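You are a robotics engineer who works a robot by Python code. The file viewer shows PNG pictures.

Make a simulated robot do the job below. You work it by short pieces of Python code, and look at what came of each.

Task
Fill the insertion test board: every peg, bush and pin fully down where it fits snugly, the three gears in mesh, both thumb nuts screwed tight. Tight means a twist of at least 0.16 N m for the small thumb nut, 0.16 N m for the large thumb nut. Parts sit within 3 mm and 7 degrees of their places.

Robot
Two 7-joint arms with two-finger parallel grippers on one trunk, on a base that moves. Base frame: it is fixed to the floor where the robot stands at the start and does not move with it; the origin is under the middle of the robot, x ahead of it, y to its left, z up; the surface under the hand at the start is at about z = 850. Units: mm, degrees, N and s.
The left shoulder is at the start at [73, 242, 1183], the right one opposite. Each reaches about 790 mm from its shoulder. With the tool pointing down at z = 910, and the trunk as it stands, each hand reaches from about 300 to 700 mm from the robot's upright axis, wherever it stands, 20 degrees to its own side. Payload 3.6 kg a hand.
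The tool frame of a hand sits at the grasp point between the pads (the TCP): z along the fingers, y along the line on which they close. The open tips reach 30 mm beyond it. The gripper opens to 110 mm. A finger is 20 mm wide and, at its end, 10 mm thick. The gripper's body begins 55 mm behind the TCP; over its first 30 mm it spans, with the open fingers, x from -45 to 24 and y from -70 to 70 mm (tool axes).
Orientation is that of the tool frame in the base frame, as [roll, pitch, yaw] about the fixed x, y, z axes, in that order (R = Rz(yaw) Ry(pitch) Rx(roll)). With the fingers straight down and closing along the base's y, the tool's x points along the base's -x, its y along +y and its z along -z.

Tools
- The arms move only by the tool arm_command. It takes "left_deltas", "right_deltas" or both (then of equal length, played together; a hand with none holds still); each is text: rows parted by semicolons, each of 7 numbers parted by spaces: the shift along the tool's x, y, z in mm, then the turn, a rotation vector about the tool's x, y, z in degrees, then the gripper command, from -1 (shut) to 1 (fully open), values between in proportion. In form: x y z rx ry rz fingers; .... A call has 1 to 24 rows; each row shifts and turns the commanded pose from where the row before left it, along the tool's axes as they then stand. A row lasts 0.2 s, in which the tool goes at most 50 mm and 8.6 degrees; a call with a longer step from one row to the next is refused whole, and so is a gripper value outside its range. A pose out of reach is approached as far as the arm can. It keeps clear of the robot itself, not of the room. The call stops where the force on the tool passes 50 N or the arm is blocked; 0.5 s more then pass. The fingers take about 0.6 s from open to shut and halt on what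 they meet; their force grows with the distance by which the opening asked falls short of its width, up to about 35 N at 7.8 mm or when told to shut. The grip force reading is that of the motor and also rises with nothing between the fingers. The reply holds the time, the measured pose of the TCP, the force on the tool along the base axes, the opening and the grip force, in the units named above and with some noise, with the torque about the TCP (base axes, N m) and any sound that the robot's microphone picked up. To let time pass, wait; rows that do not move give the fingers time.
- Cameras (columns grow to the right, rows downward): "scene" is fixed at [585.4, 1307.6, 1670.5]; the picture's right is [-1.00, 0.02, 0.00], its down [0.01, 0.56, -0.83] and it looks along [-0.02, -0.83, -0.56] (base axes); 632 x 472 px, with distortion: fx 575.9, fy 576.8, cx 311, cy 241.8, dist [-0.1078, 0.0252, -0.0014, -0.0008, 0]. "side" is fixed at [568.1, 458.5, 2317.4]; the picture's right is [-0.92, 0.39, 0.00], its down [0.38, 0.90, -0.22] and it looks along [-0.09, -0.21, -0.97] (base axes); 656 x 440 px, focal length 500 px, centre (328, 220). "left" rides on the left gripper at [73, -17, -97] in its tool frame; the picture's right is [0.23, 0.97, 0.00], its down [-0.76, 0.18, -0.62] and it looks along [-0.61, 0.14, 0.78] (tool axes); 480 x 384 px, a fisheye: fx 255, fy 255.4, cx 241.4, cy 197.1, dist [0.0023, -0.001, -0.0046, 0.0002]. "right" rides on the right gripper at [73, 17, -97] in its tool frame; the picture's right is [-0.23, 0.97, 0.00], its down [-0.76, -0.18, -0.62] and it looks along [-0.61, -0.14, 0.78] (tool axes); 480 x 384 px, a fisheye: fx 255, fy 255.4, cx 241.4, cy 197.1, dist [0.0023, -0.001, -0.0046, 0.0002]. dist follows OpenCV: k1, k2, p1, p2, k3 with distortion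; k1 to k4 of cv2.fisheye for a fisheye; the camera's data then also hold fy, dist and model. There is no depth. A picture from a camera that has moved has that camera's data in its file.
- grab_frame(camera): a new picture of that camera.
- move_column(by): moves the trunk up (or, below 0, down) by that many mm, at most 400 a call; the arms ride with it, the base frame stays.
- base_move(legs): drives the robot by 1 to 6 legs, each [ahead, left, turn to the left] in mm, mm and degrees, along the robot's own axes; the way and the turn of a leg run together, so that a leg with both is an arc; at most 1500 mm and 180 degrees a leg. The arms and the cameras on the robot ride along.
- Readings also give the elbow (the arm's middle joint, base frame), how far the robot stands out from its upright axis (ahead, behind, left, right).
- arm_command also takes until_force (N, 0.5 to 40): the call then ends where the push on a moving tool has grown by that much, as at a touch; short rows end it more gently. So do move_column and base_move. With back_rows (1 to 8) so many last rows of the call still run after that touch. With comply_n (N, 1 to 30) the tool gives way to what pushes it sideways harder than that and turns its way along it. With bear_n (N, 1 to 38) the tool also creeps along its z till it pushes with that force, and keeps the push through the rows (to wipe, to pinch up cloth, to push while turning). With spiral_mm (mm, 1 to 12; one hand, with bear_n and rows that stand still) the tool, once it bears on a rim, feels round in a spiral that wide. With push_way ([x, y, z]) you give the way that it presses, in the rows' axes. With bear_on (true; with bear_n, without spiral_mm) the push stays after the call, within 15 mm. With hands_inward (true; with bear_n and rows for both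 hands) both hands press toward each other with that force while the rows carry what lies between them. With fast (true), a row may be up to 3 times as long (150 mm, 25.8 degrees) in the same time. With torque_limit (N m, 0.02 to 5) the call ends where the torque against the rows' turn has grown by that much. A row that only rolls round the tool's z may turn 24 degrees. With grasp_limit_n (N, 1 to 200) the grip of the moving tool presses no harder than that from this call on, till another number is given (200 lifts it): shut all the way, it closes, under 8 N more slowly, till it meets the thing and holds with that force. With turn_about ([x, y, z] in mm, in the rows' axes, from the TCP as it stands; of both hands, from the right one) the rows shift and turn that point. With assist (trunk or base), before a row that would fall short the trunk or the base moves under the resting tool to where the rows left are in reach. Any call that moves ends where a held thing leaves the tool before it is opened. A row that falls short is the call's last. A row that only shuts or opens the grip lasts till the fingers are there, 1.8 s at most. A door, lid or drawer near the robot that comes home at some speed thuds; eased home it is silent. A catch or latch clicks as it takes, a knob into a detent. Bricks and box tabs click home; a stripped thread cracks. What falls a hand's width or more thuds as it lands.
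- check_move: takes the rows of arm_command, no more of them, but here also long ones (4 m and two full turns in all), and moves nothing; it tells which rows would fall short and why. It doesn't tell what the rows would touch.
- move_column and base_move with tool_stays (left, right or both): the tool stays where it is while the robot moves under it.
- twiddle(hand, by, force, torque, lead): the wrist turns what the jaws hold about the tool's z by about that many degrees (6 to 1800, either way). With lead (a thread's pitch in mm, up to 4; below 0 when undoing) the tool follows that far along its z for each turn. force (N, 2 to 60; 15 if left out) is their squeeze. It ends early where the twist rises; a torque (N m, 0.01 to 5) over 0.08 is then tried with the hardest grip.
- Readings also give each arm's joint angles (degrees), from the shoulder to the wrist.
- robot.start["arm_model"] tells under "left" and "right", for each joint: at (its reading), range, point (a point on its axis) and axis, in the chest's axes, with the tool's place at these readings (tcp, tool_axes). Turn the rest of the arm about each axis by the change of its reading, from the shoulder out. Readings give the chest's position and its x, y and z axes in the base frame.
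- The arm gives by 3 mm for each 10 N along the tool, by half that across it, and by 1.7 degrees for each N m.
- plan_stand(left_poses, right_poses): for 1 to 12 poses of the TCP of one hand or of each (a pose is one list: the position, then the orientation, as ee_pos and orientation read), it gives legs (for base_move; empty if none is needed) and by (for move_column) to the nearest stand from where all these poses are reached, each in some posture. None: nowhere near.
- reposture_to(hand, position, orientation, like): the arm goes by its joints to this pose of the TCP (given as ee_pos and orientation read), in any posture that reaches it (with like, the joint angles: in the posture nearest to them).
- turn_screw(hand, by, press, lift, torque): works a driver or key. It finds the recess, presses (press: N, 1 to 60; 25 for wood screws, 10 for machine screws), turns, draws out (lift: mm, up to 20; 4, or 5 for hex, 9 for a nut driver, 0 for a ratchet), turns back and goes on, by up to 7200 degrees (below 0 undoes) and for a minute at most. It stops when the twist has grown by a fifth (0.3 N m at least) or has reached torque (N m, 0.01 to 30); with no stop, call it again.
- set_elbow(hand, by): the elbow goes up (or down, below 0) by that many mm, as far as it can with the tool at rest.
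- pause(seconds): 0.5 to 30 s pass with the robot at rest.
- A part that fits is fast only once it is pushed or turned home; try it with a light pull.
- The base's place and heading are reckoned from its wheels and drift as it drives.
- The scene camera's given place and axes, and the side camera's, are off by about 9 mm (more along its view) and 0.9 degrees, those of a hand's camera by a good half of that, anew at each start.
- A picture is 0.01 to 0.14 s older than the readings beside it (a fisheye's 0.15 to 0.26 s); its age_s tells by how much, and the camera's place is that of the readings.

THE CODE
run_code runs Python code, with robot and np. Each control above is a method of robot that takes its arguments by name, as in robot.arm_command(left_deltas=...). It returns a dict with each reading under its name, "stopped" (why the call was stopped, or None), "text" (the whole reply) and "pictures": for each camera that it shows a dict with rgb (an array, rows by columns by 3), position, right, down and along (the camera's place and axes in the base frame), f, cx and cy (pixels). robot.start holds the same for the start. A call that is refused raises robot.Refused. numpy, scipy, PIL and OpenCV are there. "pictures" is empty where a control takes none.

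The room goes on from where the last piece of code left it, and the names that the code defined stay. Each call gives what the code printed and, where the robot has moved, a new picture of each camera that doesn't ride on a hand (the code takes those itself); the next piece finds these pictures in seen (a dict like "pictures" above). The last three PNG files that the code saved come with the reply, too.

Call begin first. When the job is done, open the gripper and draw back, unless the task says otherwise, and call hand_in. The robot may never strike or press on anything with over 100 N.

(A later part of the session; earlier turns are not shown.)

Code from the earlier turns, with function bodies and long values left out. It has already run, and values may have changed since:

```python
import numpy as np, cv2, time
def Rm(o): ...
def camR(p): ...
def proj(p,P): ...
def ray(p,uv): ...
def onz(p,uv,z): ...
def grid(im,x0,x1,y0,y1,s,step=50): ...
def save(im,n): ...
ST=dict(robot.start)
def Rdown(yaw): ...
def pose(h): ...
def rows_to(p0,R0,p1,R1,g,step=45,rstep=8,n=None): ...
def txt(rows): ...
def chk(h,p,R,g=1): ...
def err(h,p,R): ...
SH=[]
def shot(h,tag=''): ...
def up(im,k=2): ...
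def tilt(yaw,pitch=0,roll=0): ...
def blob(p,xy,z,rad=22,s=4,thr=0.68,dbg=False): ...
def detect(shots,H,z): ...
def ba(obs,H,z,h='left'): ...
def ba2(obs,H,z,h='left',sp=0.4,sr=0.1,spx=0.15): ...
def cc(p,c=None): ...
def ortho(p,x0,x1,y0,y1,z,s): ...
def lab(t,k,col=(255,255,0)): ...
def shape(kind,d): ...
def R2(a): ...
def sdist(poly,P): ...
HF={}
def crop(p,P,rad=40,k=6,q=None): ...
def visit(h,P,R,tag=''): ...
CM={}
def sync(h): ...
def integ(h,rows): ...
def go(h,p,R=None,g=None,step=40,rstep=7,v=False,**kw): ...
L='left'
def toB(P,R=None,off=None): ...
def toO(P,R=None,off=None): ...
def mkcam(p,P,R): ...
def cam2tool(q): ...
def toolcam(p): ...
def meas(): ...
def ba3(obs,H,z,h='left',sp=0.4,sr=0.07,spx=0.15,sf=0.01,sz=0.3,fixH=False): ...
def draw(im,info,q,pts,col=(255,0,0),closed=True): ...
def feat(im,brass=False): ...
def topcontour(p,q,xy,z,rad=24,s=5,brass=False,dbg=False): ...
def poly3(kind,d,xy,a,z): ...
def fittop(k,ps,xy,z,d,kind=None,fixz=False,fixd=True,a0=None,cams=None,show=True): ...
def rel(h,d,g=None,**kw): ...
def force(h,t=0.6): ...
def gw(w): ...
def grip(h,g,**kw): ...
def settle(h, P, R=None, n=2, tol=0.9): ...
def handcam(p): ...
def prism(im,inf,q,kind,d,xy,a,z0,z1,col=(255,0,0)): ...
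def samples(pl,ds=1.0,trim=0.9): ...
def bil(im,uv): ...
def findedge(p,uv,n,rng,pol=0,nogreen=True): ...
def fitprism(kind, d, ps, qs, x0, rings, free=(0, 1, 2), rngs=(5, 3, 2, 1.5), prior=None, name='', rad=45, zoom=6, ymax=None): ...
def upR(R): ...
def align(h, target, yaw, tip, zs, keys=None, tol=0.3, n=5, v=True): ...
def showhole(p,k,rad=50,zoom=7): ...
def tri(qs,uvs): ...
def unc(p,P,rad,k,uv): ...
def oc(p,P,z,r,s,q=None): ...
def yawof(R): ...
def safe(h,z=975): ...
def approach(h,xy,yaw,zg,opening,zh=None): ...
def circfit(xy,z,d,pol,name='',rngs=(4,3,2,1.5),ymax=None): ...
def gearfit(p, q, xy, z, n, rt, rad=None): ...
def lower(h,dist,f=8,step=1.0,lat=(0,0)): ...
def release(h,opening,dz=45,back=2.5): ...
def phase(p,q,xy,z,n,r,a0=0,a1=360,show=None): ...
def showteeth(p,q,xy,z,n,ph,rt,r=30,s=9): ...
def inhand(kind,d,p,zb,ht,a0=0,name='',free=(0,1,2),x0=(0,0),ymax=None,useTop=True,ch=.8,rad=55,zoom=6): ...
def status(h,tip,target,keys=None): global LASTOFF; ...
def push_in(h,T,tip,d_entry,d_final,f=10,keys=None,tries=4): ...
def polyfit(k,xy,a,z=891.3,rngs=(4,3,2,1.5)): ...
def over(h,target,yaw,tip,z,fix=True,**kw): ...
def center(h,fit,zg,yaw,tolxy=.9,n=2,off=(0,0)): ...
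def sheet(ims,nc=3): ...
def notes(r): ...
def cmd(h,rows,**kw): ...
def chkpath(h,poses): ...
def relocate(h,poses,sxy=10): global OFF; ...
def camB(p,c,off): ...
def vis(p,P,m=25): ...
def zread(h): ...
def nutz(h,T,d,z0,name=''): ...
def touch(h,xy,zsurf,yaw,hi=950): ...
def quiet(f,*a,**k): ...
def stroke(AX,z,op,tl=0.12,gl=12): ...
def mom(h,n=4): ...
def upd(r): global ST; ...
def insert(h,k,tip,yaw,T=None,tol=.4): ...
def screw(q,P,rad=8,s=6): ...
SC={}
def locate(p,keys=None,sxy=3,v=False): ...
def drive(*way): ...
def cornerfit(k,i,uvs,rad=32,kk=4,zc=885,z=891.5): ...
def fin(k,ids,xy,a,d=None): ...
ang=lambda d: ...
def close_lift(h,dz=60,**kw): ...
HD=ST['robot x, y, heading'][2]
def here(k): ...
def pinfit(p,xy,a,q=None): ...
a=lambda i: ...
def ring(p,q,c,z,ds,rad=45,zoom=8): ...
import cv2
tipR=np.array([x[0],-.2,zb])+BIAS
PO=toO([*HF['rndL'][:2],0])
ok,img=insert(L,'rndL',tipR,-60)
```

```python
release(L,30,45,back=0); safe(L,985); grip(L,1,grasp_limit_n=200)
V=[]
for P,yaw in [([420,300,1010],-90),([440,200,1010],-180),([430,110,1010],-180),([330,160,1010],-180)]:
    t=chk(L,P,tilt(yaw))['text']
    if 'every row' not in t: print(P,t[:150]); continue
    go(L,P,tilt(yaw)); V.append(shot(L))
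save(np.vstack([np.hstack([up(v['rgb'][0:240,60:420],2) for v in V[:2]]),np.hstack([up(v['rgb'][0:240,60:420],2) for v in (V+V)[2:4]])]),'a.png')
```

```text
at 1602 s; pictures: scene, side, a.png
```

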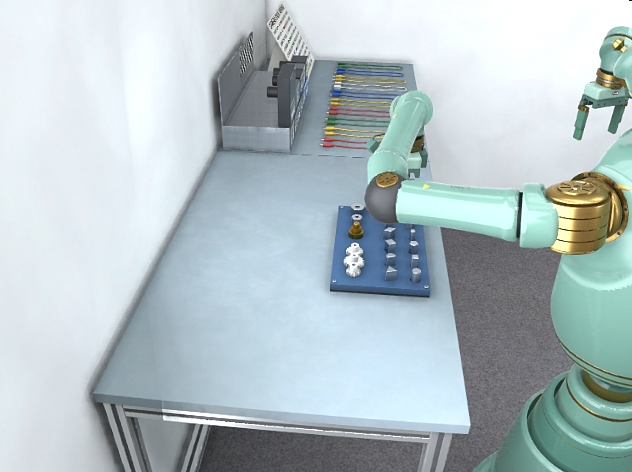

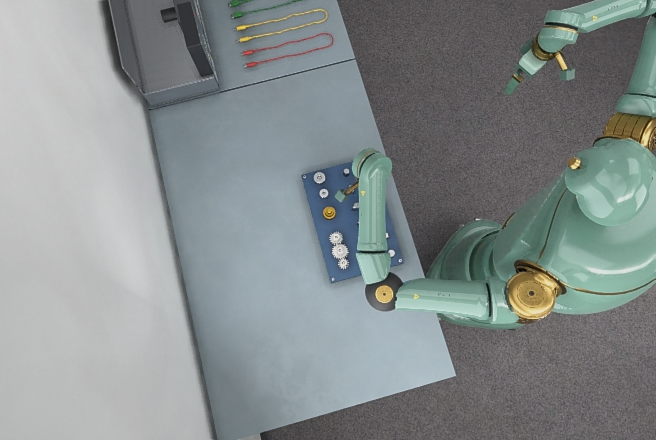

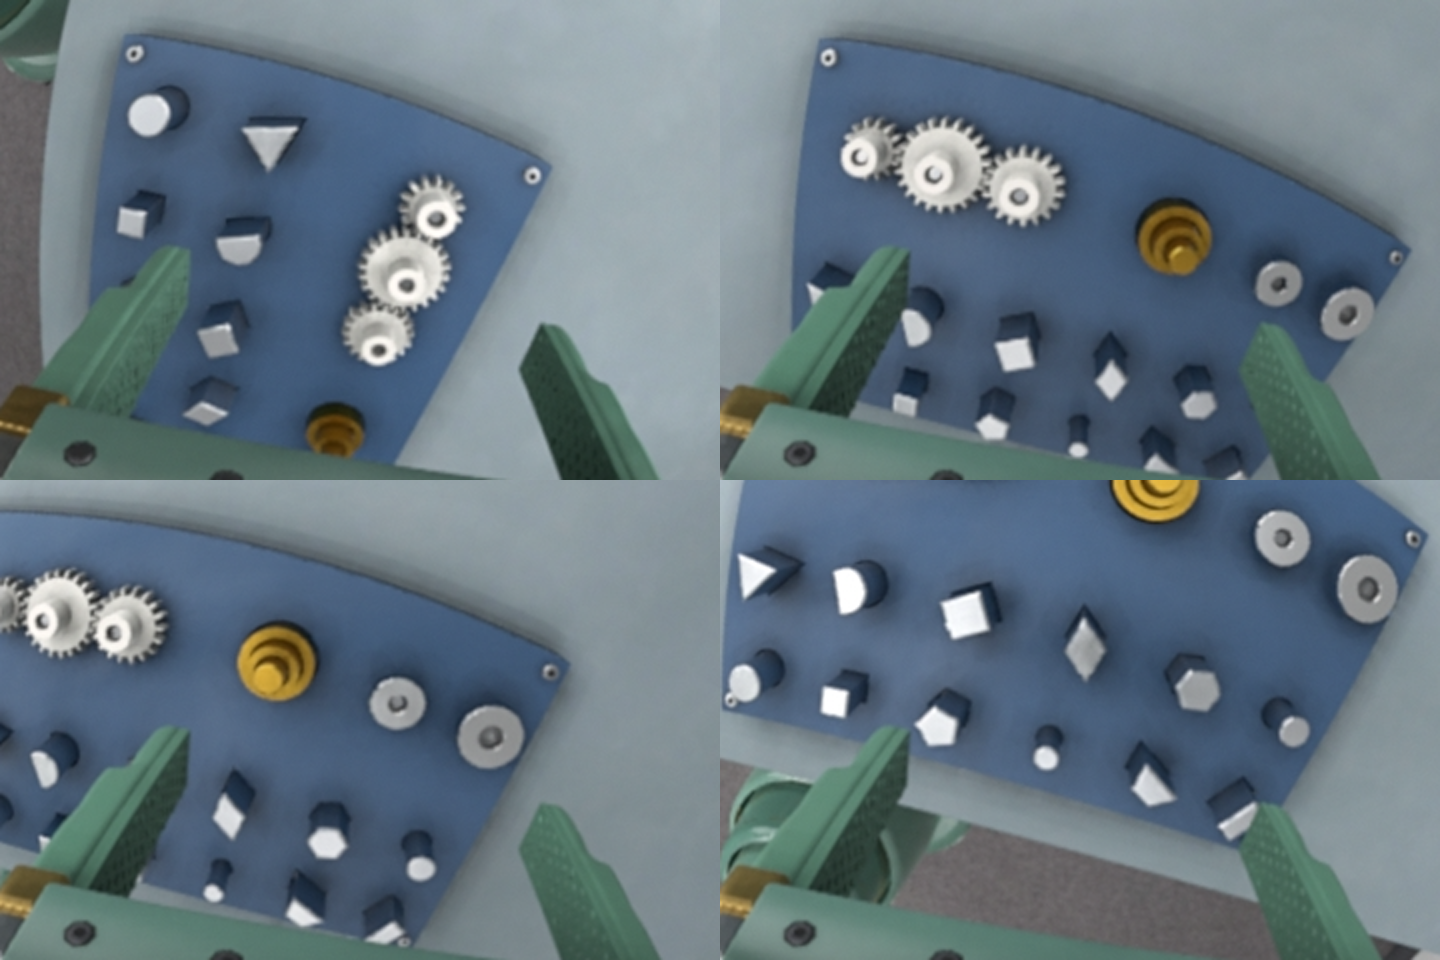

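```python
cands=[k for k,v in globals().items() if isinstance(v,dict) and 'tri' in v]; print(cands, {k:globals()[k]['tri'] for k in cands})
outs=[]
for v in (V[0],V[1],V[3]):
    tp,tR,q,n=locate(v,v=True)
    o=np.ascontiguousarray(ortho(q,255,500,0,350,897.8,2.2))
    for k,h in HF.items():
        cv2.drawMarker(o,(int((350-h[1])*2.2),int((500-h[0])*2.2)),(255,0,0),cv2.MARKER_CROSS,9,1)
    outs.append(o)
save(np.vstack([np.hstack(outs[:2]),np.hstack([outs[2],np.zeros_like(outs[2])])]),'a.png')
```

```text
['rough', 'H0', 'H', 'HT', 'KIND', 'INI', 'HF', 'PT', 'AREA', 'Hn', 'DIM', 'PD', 'PP', 'PB'] {'rough': array([819.42704508, 203.59748773, 850.        ]), 'H0': (362, 299), 'H': array([368.7222226 , 309.92815465]), 'HT': array([[[133., 157., 187.],
        [133., 157., 187.],
        [133., 157., 187.],
        ...,
        [125., 151., 181.],
        [125., 151., 181.],
        [125., 151., 181.]],

       [[133., 157., 187.],
        [133., 157., 187.],
        [133., 157., 187.],
        ...,
        [125., 151., 181.],
        [125., 151., 181.],
        [125., 151., 181.]],

       [[133., 157., 187.],
        [133., 157., 187.],
        [133., 157., 187.],
        ...,
        [125., 151., 181.],
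        [125., 151., 181.],
        [125., 151., 181.]],

       ...,

       [[124., 151., 184.],
        [124., 151., 184.],
        [124., 150., 183.],
        ...,
        [115., 141., 173.],
        [115., 141., 173.],
        [115., 141., 173.]],

       [[124., 151., 184.],
        [124., 150., 183.],
        [124., 150., 183.],
        ...,
        [115., 141., 173.],
        [115., 141., 173.],
        [115., 141., 173.]],

       [[124., 150., 184.],
        [124., 150., 183.],
        [124., 150., 183.],
        ...,
        [115., 141., 173.],
        [115., 141., 173.],
        [115., 142., 173.]]], shape=(270, 270, 3)), 'KIND': 'tri', 'INI': (98, [15]), 'HF': array([368.68909825, 309.93197899,  97.48167829,  15.14652975]), 'PT': [800, 243], 'AREA': np.float64(309.9375), 'Hn': array([368.7222226 , 309.92815465]), 'DIM': array([15.14652975]), 'PD': [14.6], 'PP': array([792.51785414, 267.30640258, 113.28335621,   0.        ,  -0.61967667]), 'PB': array([792.93194287, 247.92655238, 111.93335621])}
locate ['c_nl', 'c_fl'] corr [ 0.62  0.87 -0.53  0.01 -0.01  0.01] res 0.04
locate ['c_fl', 'c_fr'] corr [-0.73 -0.03  0.4  -0.02  0.02  0.01] res 0.03
locate ['c_nl', 'c_fr'] corr [ 0.45 -0.73  0.61  0.    0.01 -0.03] res 0.04
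at 1602 s; pictures: a.png
```

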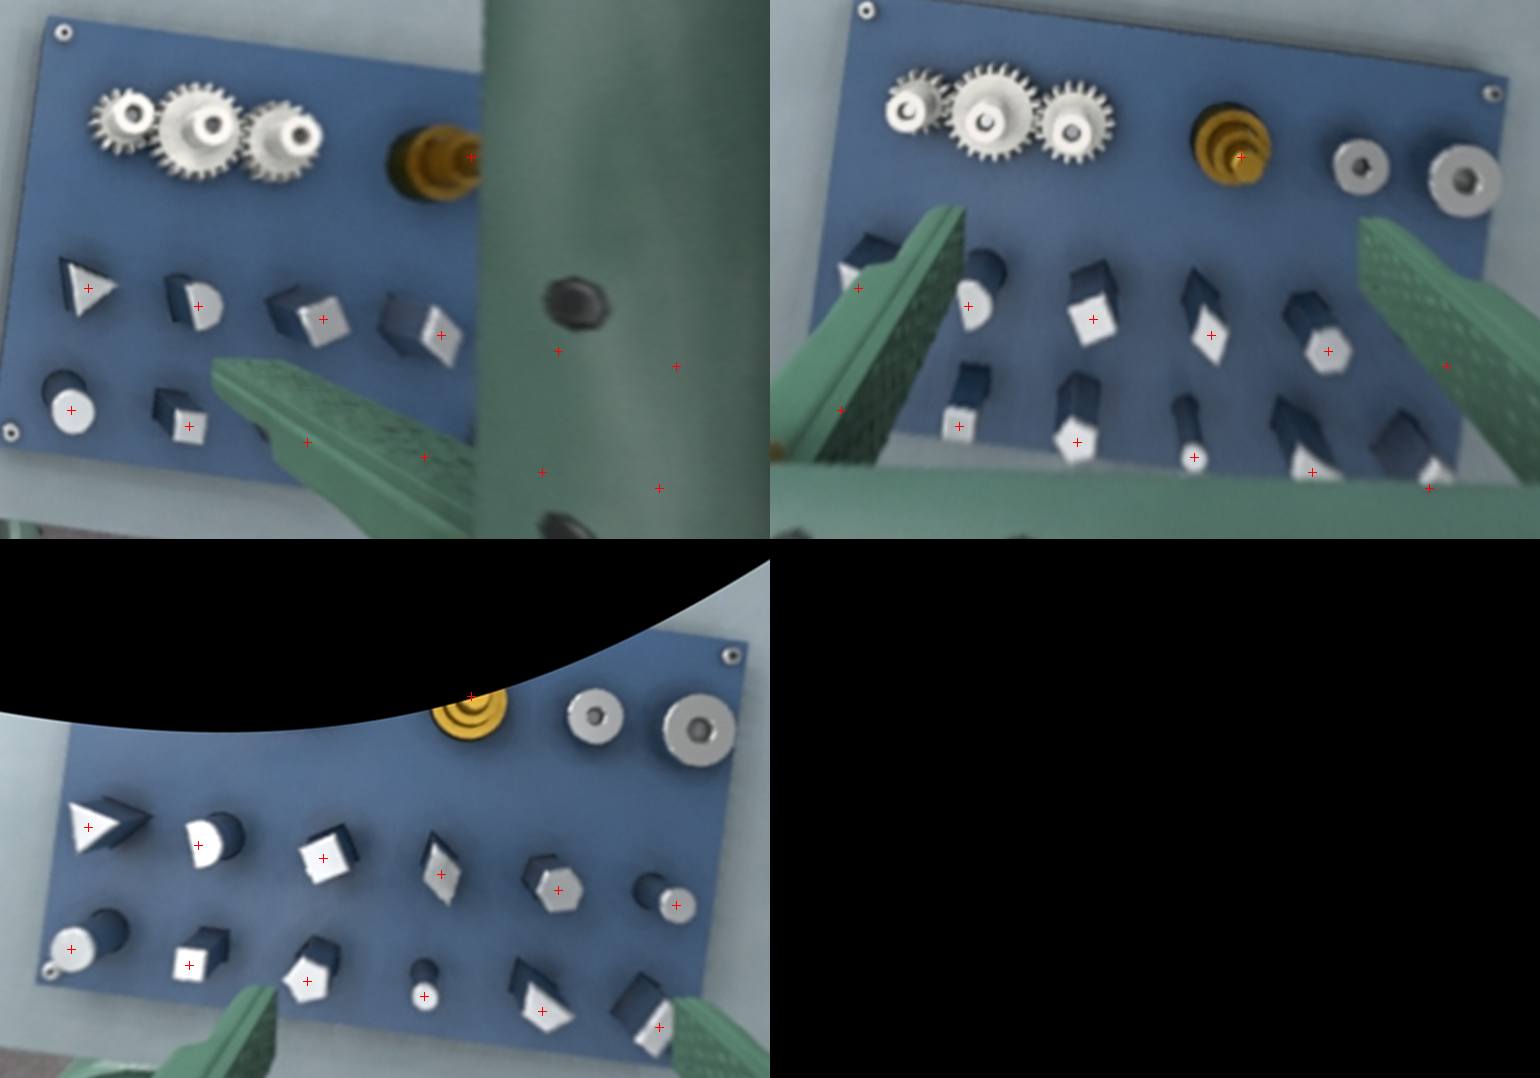

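```python
print(chkpath(L,[([400,200,1080],tilt(-150)),([520,450,1100],tilt(-100))]))
go(L,[400,200,1080],tilt(-150),g=1); go(L,[520,450,1100],tilt(-100),g=1)
r=robot.pause(seconds=1.0); print({k:r[k] for k in ('left_ee_pos','left_finger_gap','right_ee_pos','right_finger_gap')})
s=robot.grab_frame(camera='scene')['pictures']['scene']['rgb']; save(up(s[185:305,310:450],7),'a.png')
```

```text
every row is in reach
{'left_ee_pos': [519.2, 452.2, 1099.1], 'left_finger_gap': 109.7, 'right_ee_pos': [-158.5, 43.6, 1129.7], 'right_finger_gap': 109.8}
at 1607 s; pictures: scene, side, a.png
```

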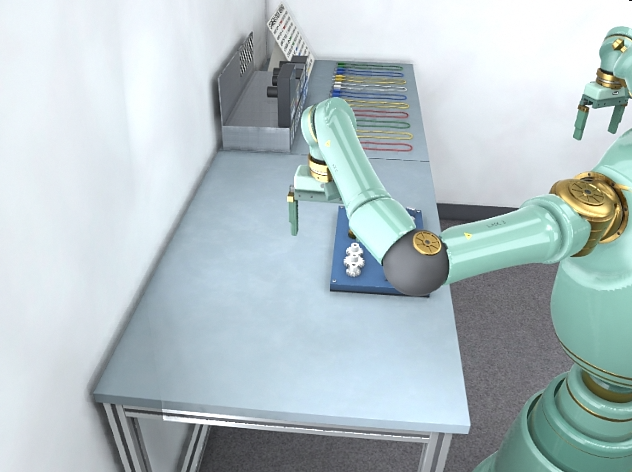

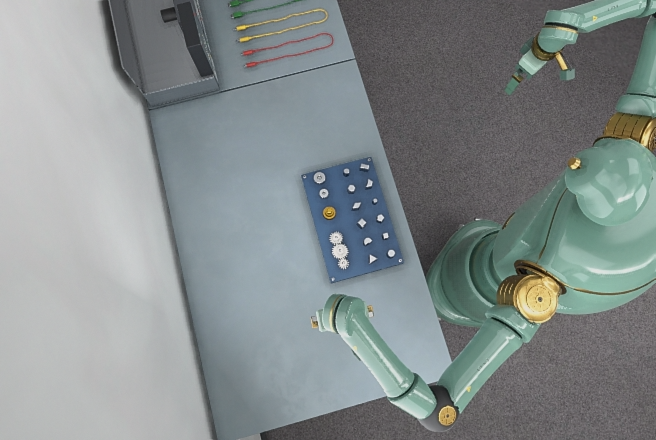

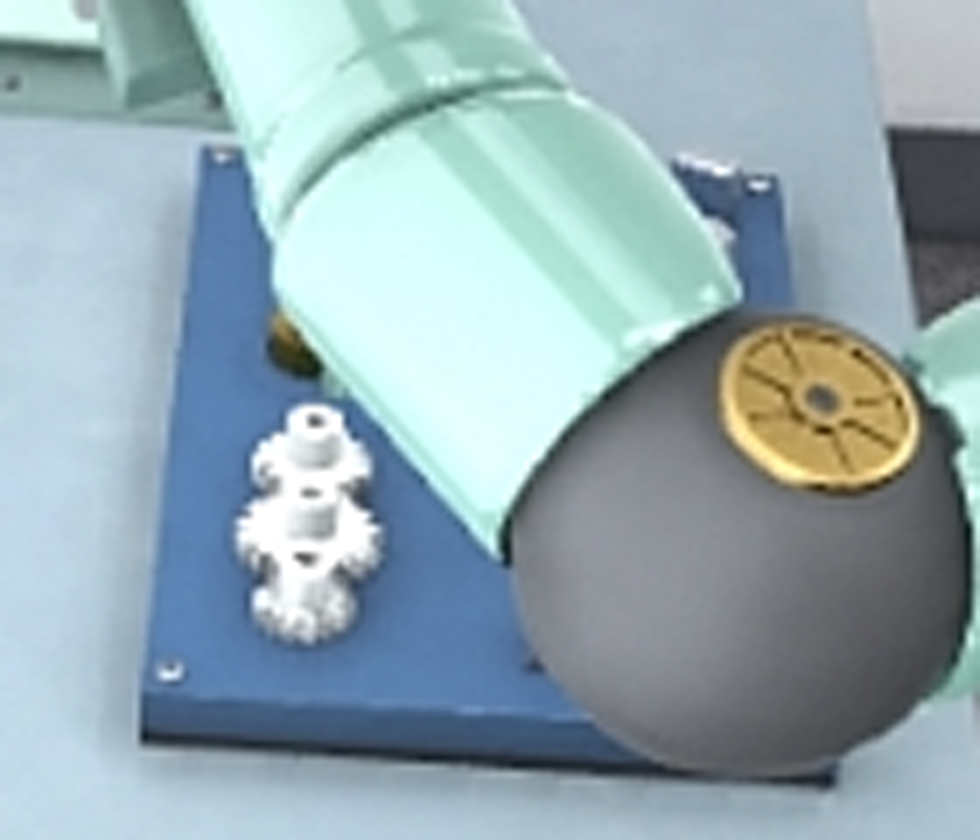

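Request:
hand_in()

```text
Handed in.
```

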